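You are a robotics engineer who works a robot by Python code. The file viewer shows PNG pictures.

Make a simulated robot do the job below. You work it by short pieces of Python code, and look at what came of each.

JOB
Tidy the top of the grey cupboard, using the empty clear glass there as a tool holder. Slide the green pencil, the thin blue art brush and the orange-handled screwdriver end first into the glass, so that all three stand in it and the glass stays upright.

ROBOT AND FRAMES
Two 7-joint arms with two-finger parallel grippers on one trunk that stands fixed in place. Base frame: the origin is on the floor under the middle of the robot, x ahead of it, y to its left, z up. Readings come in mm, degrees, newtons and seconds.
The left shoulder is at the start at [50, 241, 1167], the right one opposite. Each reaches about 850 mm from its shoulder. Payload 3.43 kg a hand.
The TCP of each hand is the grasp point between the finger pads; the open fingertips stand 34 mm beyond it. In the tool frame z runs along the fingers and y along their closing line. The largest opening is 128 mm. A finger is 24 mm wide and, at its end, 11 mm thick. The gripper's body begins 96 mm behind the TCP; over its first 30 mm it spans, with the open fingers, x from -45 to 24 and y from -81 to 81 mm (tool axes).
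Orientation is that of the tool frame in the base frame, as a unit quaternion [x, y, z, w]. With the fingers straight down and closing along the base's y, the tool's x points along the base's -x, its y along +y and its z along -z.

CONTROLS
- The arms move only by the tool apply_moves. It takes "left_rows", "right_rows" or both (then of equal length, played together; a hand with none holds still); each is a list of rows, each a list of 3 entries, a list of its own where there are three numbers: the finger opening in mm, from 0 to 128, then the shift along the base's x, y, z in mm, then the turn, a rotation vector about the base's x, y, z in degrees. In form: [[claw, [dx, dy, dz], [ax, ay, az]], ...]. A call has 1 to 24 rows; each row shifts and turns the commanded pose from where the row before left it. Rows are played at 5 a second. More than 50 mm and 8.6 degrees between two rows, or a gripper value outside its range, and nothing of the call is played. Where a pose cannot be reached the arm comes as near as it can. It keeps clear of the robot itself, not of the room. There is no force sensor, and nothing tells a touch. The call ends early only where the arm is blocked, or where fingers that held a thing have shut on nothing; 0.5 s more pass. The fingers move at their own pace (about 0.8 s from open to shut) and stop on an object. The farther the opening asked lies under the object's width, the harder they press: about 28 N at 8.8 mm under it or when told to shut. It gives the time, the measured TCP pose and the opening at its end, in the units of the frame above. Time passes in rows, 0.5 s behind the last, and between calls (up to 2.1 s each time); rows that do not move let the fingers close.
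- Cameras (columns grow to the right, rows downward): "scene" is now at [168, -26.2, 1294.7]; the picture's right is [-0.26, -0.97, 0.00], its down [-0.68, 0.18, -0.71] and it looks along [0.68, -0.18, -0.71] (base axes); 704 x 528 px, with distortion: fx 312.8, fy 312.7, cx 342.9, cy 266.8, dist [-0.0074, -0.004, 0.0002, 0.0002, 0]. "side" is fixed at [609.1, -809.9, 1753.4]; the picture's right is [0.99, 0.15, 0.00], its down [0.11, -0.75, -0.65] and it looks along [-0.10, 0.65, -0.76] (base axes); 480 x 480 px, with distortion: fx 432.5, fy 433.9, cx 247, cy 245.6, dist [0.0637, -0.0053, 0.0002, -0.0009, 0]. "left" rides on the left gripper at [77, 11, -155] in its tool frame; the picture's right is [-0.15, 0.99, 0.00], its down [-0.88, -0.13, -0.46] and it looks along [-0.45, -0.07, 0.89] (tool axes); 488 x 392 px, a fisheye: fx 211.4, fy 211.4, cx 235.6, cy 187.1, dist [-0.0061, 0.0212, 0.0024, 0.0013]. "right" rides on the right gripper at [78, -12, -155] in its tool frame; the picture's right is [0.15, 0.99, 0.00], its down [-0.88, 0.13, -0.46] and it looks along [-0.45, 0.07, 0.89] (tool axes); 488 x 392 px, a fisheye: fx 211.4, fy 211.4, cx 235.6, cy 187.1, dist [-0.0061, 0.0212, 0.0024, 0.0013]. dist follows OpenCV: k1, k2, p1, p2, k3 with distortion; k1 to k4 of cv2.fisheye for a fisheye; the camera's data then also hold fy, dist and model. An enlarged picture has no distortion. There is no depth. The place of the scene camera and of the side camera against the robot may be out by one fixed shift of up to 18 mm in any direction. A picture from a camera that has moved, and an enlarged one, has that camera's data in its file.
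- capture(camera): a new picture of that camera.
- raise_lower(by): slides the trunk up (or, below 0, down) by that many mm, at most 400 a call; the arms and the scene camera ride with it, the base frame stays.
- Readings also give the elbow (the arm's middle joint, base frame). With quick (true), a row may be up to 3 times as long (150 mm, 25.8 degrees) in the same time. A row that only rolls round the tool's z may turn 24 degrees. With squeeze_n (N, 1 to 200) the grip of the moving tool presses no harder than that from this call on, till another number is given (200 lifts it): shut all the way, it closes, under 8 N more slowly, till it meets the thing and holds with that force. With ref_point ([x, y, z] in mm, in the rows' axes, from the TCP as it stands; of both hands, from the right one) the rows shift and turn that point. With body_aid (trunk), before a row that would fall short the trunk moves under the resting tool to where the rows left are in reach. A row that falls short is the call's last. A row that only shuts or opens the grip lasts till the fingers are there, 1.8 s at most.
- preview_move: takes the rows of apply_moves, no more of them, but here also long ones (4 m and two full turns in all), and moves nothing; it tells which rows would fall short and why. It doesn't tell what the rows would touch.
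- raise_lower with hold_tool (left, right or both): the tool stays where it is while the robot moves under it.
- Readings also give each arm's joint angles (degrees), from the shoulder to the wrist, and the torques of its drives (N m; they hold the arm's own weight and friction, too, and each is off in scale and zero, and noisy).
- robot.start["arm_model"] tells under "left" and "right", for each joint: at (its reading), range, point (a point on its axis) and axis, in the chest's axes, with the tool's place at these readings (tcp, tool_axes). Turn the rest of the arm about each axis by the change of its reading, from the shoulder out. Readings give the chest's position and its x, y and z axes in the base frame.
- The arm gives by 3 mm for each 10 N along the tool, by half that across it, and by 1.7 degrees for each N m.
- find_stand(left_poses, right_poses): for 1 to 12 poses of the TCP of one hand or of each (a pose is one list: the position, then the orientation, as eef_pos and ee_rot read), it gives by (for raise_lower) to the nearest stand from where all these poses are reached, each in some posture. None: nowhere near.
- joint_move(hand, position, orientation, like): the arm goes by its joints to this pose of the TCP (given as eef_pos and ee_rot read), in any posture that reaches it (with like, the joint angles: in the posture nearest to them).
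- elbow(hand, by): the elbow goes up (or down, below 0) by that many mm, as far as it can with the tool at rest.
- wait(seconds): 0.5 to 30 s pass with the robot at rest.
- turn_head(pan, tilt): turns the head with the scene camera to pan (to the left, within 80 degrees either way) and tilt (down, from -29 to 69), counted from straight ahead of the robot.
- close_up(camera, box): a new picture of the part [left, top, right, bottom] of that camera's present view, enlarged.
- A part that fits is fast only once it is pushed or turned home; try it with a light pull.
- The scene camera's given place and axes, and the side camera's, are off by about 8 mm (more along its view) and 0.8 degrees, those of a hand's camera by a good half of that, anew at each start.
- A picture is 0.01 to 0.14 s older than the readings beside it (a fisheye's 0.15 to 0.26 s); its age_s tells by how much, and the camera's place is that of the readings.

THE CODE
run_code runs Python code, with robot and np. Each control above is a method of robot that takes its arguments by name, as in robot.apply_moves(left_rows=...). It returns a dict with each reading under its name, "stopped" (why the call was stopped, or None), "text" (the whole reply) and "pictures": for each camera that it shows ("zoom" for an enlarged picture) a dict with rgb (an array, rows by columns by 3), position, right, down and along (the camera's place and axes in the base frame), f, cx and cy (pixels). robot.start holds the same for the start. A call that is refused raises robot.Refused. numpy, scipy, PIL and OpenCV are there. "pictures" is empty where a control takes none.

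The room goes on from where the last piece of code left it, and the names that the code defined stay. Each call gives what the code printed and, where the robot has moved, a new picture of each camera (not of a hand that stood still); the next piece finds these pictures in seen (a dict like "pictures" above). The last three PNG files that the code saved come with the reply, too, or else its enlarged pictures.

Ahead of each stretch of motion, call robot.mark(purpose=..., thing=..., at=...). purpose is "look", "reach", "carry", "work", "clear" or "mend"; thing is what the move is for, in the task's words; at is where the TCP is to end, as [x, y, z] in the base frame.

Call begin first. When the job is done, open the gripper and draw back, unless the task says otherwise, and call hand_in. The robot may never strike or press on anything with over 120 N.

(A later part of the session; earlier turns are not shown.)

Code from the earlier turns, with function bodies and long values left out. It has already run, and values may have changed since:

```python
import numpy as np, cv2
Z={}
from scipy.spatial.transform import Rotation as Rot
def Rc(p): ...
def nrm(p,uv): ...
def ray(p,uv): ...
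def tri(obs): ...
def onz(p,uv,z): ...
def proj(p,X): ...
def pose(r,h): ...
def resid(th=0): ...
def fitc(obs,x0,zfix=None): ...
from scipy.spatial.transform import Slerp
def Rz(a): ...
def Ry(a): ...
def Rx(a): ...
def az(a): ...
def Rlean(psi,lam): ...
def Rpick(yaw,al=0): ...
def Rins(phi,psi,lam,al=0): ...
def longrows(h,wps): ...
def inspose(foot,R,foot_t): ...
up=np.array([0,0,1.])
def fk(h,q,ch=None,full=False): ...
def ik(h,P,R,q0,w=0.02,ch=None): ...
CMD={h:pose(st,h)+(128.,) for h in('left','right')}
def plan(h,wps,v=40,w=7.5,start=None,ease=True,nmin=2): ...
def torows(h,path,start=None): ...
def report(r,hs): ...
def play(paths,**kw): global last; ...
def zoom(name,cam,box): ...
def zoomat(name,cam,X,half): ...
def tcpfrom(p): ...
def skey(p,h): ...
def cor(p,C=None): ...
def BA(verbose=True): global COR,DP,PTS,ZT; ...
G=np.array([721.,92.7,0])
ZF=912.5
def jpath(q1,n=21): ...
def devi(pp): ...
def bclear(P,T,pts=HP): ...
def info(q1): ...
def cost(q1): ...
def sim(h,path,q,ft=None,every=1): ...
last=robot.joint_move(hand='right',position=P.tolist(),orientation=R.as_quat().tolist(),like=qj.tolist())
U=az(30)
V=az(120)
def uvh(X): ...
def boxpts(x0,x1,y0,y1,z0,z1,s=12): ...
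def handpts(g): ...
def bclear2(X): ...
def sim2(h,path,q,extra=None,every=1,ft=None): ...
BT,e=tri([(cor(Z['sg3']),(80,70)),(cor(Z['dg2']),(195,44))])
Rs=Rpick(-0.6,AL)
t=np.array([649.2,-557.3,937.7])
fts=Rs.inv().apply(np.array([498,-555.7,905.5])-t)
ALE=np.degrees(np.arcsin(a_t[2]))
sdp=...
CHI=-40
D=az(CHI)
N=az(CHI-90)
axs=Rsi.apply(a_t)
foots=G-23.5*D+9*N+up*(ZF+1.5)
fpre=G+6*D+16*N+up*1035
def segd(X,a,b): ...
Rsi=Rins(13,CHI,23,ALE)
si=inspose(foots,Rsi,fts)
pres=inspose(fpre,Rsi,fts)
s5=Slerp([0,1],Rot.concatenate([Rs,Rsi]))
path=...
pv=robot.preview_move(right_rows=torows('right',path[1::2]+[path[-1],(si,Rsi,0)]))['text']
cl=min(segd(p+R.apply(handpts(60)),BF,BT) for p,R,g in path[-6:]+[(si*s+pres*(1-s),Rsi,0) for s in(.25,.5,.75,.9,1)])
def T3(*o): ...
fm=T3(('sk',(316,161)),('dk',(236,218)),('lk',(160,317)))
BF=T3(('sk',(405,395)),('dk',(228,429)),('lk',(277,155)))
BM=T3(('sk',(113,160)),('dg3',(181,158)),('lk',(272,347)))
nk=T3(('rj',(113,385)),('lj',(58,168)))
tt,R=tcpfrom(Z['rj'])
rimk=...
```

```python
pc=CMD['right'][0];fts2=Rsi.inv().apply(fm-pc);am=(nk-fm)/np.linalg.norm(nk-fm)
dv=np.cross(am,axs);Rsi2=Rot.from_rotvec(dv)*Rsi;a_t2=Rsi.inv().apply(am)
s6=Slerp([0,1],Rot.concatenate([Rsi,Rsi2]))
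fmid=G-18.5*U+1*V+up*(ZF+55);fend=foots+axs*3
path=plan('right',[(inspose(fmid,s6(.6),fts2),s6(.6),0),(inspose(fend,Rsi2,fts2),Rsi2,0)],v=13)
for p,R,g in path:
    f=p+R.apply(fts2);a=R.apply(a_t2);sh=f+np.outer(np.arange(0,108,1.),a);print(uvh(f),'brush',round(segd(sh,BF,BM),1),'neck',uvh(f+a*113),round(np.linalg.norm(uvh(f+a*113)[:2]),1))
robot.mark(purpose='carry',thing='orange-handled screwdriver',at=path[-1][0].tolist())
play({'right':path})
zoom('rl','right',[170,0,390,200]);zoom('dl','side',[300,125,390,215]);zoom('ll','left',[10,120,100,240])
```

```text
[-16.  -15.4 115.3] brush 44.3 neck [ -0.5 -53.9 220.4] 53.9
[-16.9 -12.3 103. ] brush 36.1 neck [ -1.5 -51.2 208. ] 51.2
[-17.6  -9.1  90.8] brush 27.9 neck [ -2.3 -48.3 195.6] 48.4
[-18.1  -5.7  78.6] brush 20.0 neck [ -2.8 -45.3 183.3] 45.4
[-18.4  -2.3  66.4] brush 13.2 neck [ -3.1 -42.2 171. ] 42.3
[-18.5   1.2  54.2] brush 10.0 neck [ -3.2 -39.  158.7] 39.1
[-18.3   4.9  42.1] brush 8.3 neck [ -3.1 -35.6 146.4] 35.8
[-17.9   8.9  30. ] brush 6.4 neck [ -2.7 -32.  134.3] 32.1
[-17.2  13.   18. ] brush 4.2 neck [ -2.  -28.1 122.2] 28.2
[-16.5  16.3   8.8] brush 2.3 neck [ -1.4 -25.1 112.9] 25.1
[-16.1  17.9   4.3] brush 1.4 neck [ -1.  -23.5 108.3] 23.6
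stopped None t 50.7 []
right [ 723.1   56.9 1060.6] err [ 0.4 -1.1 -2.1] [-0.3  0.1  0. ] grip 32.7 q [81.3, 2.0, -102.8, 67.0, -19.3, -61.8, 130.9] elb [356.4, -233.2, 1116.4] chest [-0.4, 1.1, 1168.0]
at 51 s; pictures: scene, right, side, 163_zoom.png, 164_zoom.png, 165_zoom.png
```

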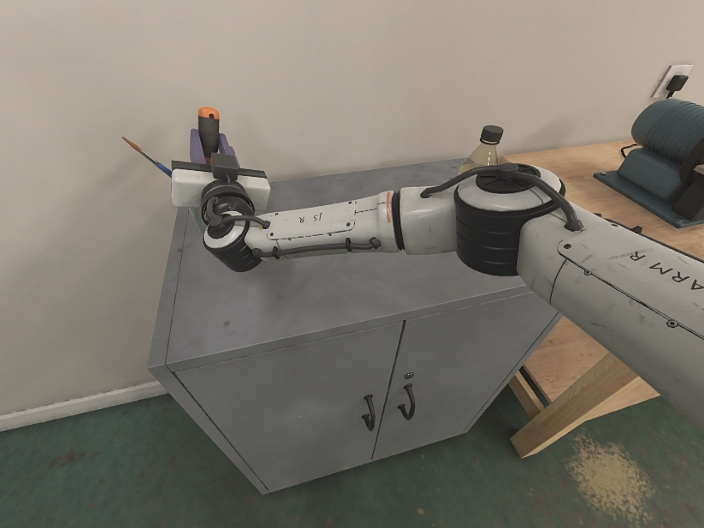

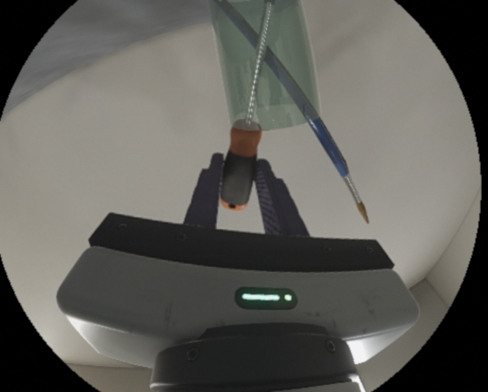

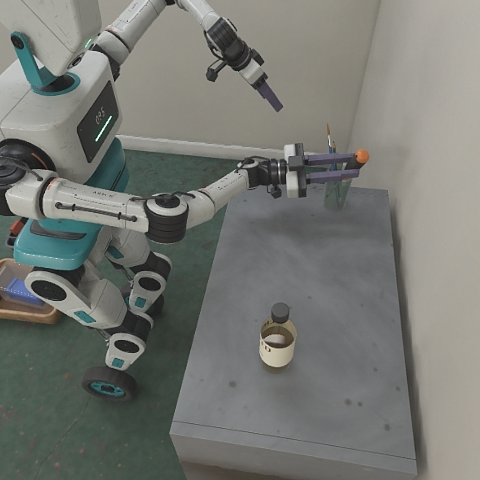

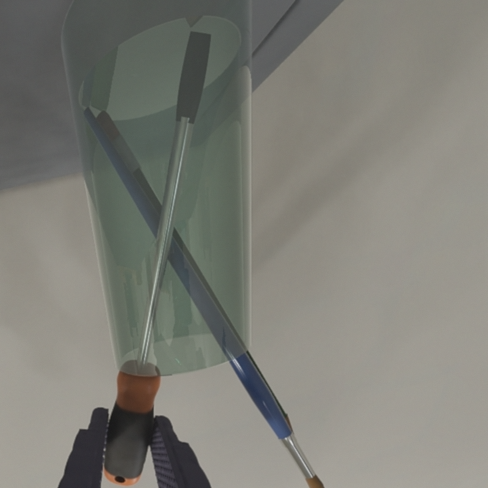

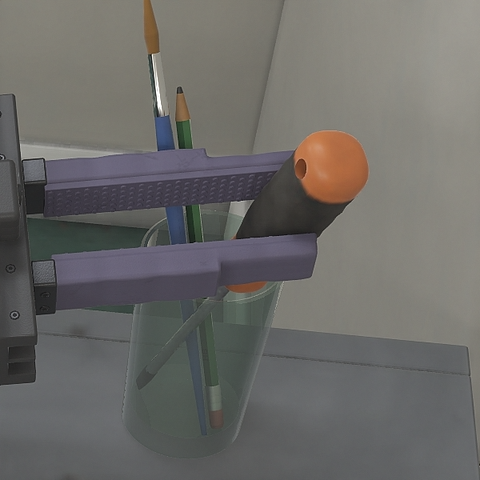

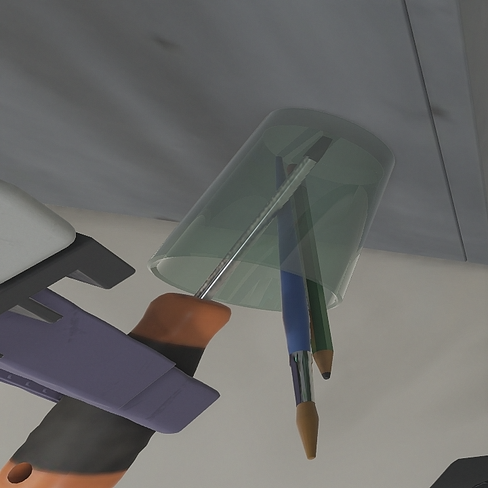

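```python
fm2=T3(('rl',(201,33)),('dl',(138,386)),('ll',(327,138)))
nk2=T3(('rl',(143,364)),('ll',(196,299)))
print(np.linalg.norm(uvh(fm2)[:2]),np.linalg.norm(uvh(nk2)[:2]),np.linalg.norm(nk2-fm2))
tt2,R2=tcpfrom(Z['rl']);print(uvh(tt2+R2.apply(R_:=Rsi.inv().apply(fm-tt))))
zoom('rm','right',[230,0,300,40])
```

```text
[697.4  99.8 915.4] [0.5 1.3 0.9] [-16.9  17.9   2.9]
[ 730.8   73.  1016.7] [1.6 1.6] [ -1.3 -22.  104.2]
24.614804154990278 21.992652675064434 110.02186012632373
[-16.   18.6   1.6]
at 51 s; pictures: 167_zoom.png
```

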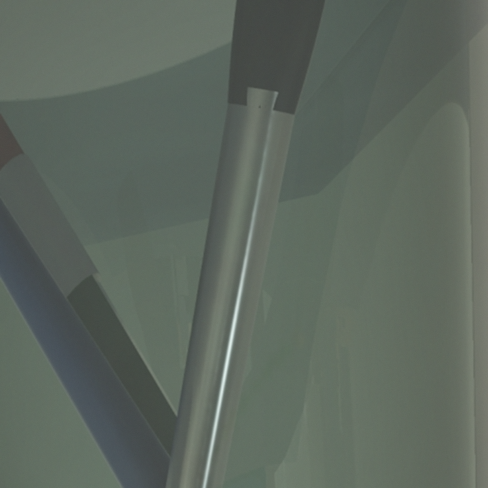

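```python
pc=CMD['right'][0];fnow=fm2+np.array([0,0.4,-0.5]);fts3=Rsi2.inv().apply(fnow-pc)
Rsi3=Rlean(CHI,1.0)*Rsi2;fseat=G-24.6*D+5*N+up*(ZF+1.2)
p3=inspose(fseat,Rsi3,fts3);print(fseat-fnow,p3-pc)
robot.mark(purpose='carry',thing='orange-handled screwdriver',at=p3.tolist())
play({'right':plan('right',[(p3,Rsi3,0)],v=4)})
zoom('rn','right',[170,0,390,200]);zoom('dn','side',[300,125,390,215]);zoom('ln','left',[10,120,100,240])
```

```text
[ 1.5  4.5 -1.2] [ 3.5  2.8 -2. ]
stopped None t 51.6 []
right [ 727.7   59.4 1061. ] err [ 1.5 -1.5  0.3] [-0.   0.2 -0. ] grip 32.7 q [81.0, 1.1, -102.0, 65.0, -18.7, -60.4, 131.3] elb [355.4, -226.7, 1114.3] chest [-0.5, 1.0, 1168.0]
at 52 s; pictures: scene, right, side, 169_zoom.png, 170_zoom.png, 171_zoom.png
```

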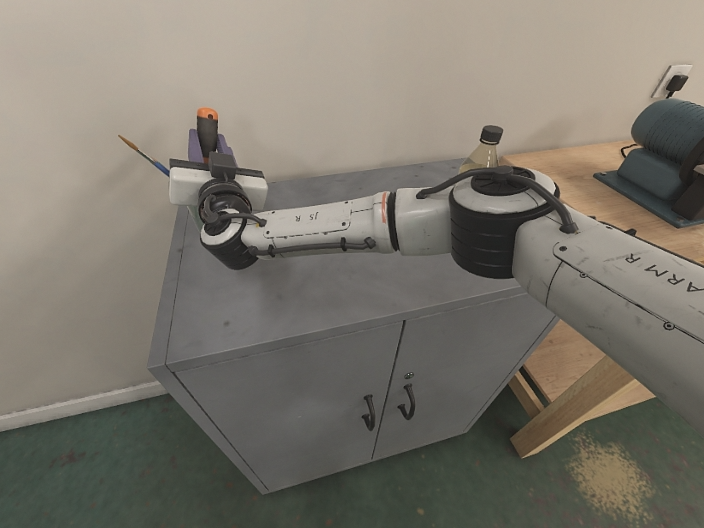

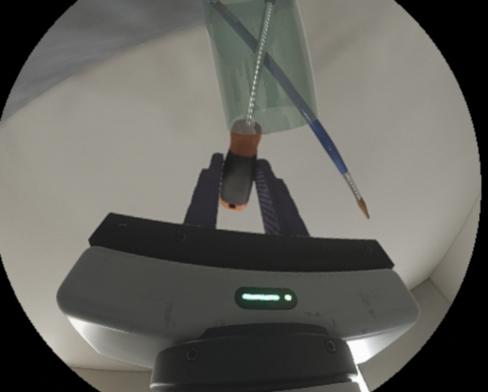

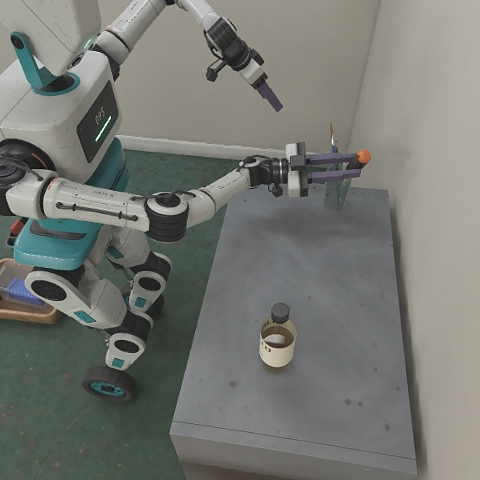

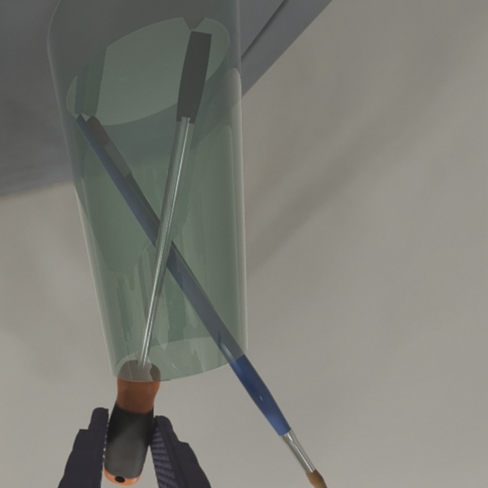

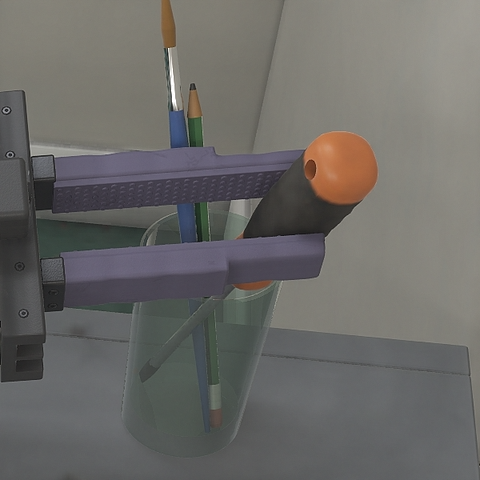

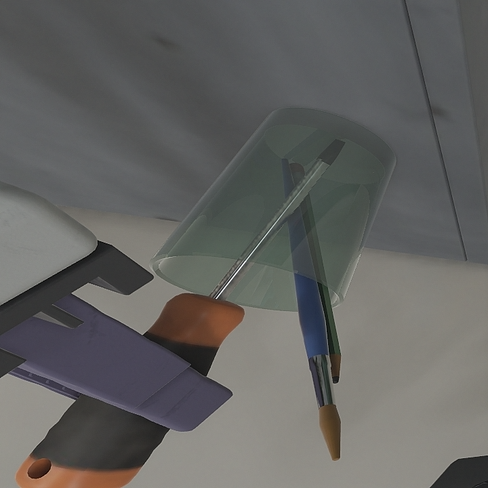

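```python
robot.mark(purpose='clear',thing='orange-handled screwdriver',at=(p3-Rsi3.apply([0,0,60])).tolist())
play({'right':[(p3,Rsi3,float(g)) for g in(30,33.5,37,40.5,44,49,56,66)]})
zoom('ro','right',[160,0,380,220]);zoom('do','side',[300,125,390,215]);zoom('lo','left',[10,120,100,240])
```

```text
stopped None t 54.6 []
right [ 727.    61.1 1060.4] err [ 0.8  0.2 -0.3] [-0.1  0.1 -0. ] grip 65.4 q [80.9, 0.9, -101.9, 64.9, -18.7, -60.7, 131.1] elb [354.8, -226.7, 1115.1] chest [-0.4, 1.1, 1168.0]
at 55 s; pictures: scene, right, side, 174_zoom.png, 175_zoom.png, 176_zoom.png
```

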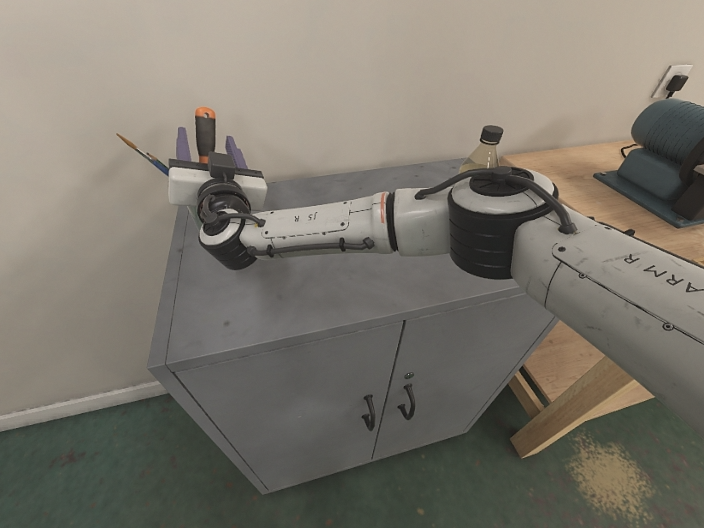

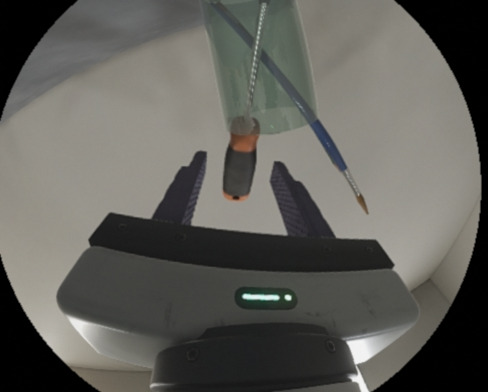

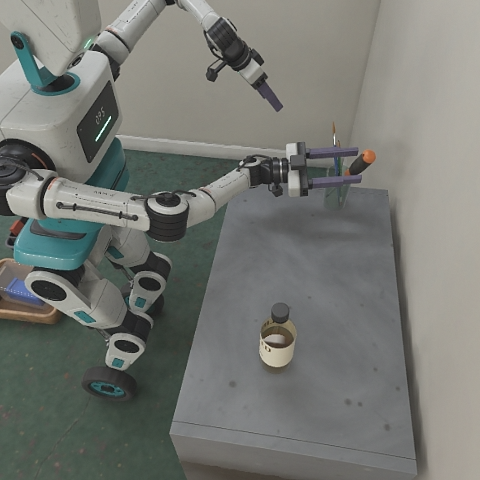

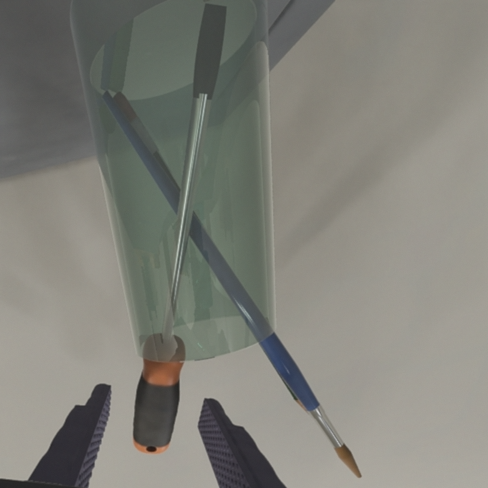

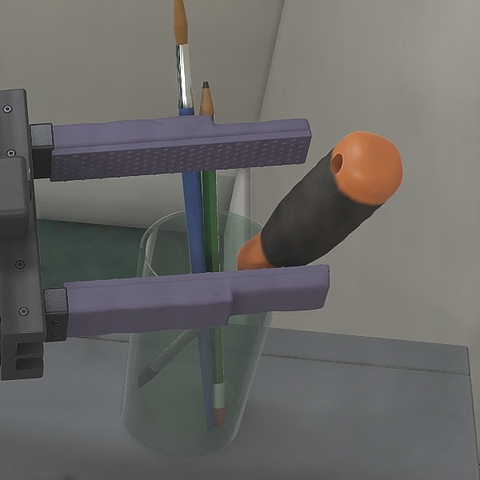

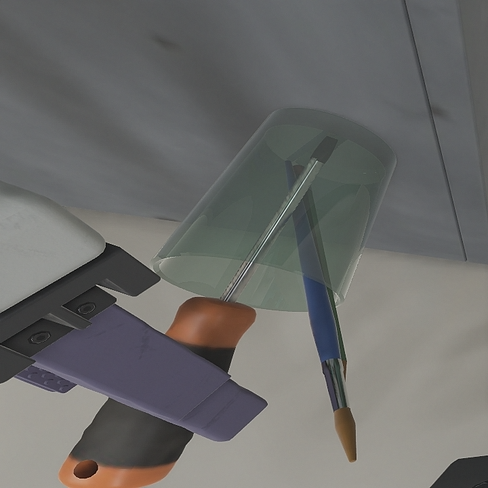

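```python
end=np.array([545,-20,1105.])
path=plan('right',[(p3-70*az(9)+up*8,Rsi3,66),(end,Rsi3,66)],v=32)
pv=robot.preview_move(right_rows=torows('right',path))['text'];print(pv)
if 'every row' in pv:
    robot.mark(purpose='clear',thing='orange-handled screwdriver',at=end.tolist())
    play({'right':path})
    zoom('sq','scene',[100,90,300,250]);zoom('dq','side',[290,115,395,220]);zoom('lq','left',[10,120,100,240])
```

```text
every row is in reach
stopped None t 56.6 []
right [ 546.5  -21.3 1106.2] err [ 1.5 -1.3  1.2] [-0.   0.2 -0. ] grip 65.4 q [86.3, 23.5, -103.2, 121.2, -15.9, -92.3, 121.2] elb [341.4, -346.9, 1142.0] chest [-0.8, -1.1, 1164.7]
at 57 s; pictures: scene, right, side, 180_zoom.png, 181_zoom.png, 182_zoom.png
```

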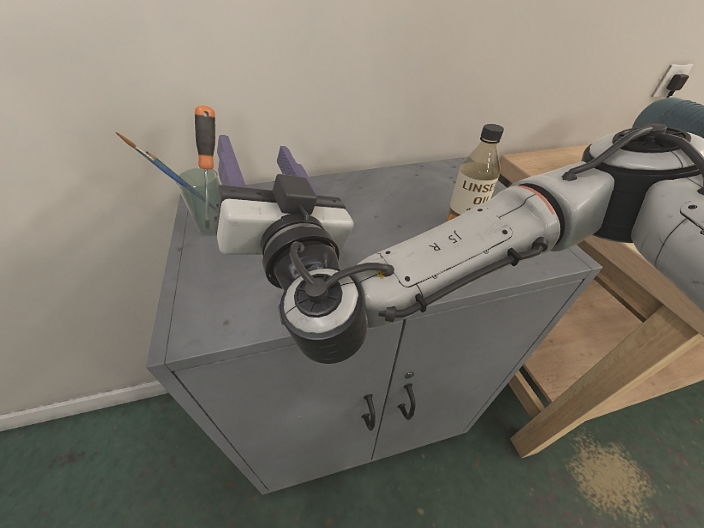

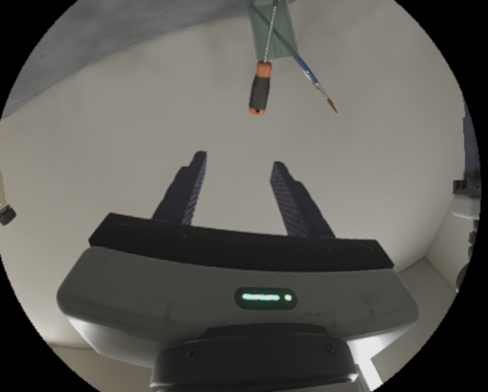

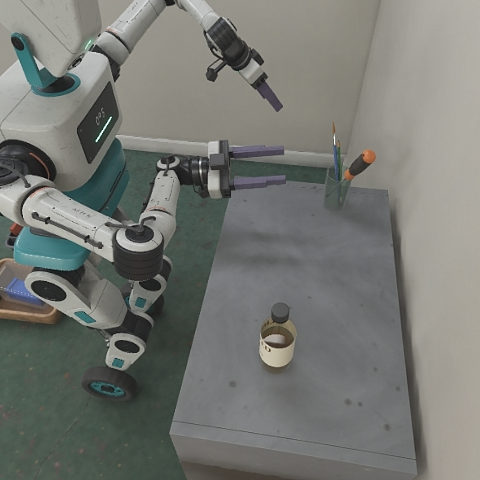

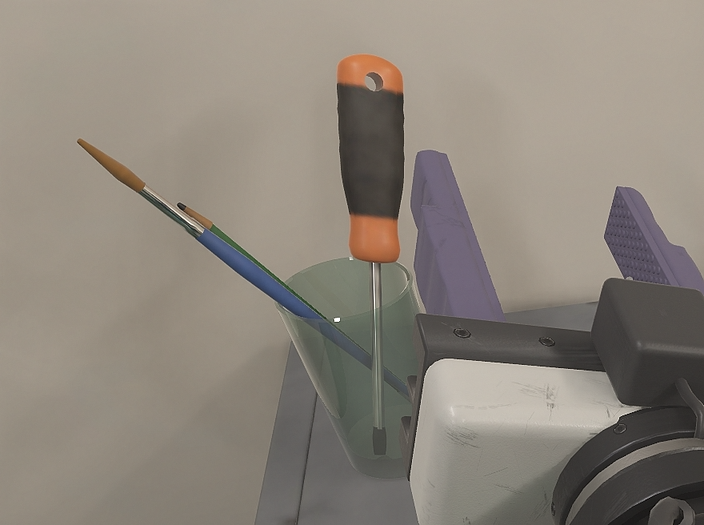

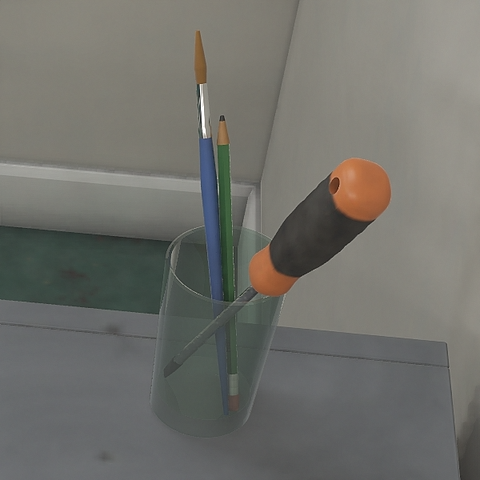

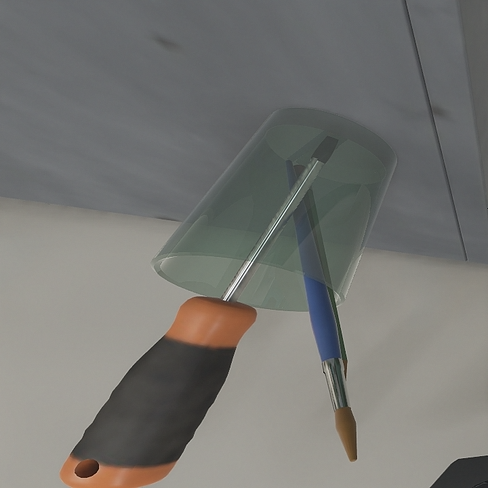

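```python
last=robot.wait(seconds=3)
zoom('dr','side',[290,115,395,220]);zoom('lr','left',[10,120,100,240])
for a,b in(('dq','dr'),('lq','lr')):
    d=cv2.GaussianBlur(Z[a]['rgb'].astype(float)-Z[b]['rgb'],(5,5),0);print(a,np.abs(d).max())
for nm,f,t_ in[('screwdriver',(('dq',(165,374)),('lq',(332,139))),(('dq',(368,183)),('sq',(371,58)))),('brush',(('dq',(226,415)),('lq',(289,161))),(('dq',(198,31)),('lq',(352,461))))]:
    a=T3(*f);b=T3(*t_);print(nm,'lean',np.degrees(np.arccos((b-a)[2]/np.linalg.norm(b-a))))
print('pencil top');T3(('dq',(222,116)),('sq',(178,204)));print('foot',uvh(onz(cor(Z['dq']),(234,410),915)))
```

```text
dq 6.453125
lq 57.92578125
[698.  101.9 915. ] [1.1 1.1] [-15.3  19.4   2.5]
[ 777.7   53.3 1105.2] [1.2 1.2] [ 29.4 -62.4 192.7]
screwdriver lean 26.119228331537375
[735.1  71.8 913.8] [0.7 0.7] [  1.8 -25.1   1.3]
[ 687.2  172.6 1109.4] [0.7 0.7] [ 10.7  86.  196.9]
brush lean 29.68802737158501
pencil top
[ 706.9  150.9 1069.1] [0.1 0.1] [ 16.9  57.4 156.6]
foot [  6.8 -24.5   2.5]
at 60 s; pictures: scene, side, 185_zoom.png, 186_zoom.png
```

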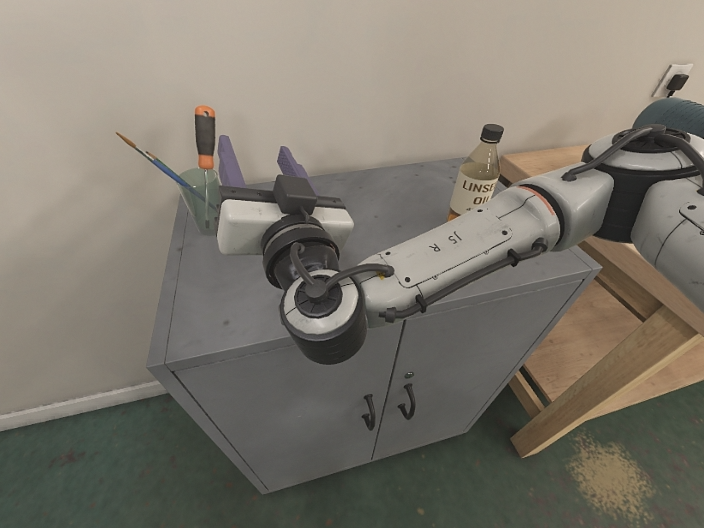

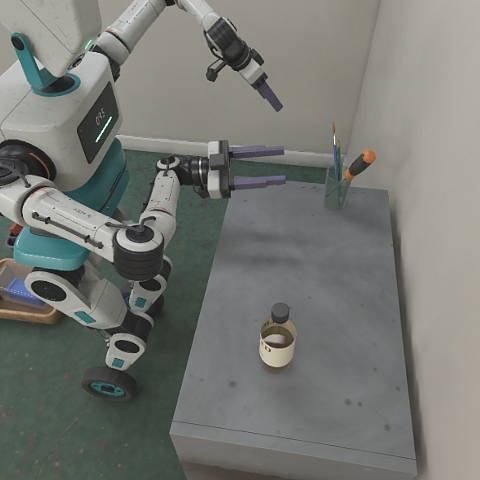

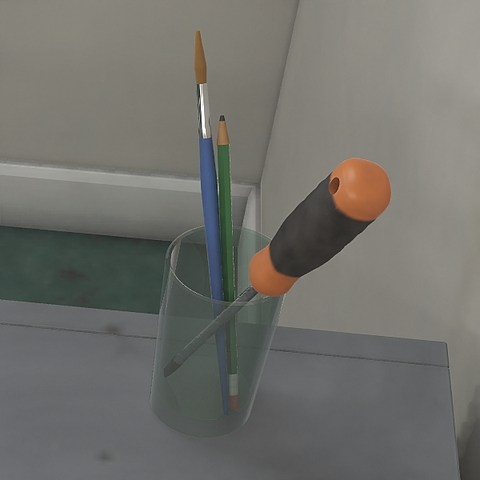

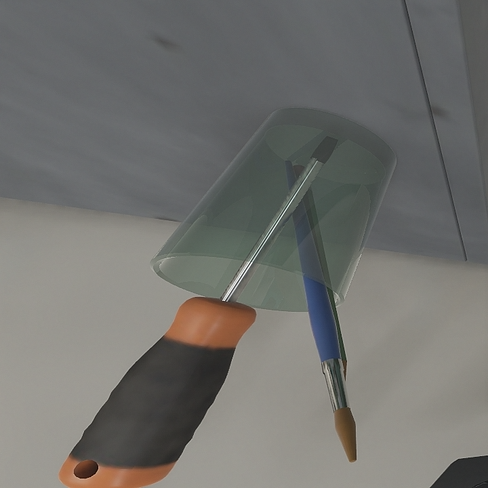

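Request:
hand_in()

```text
Handed in.
```

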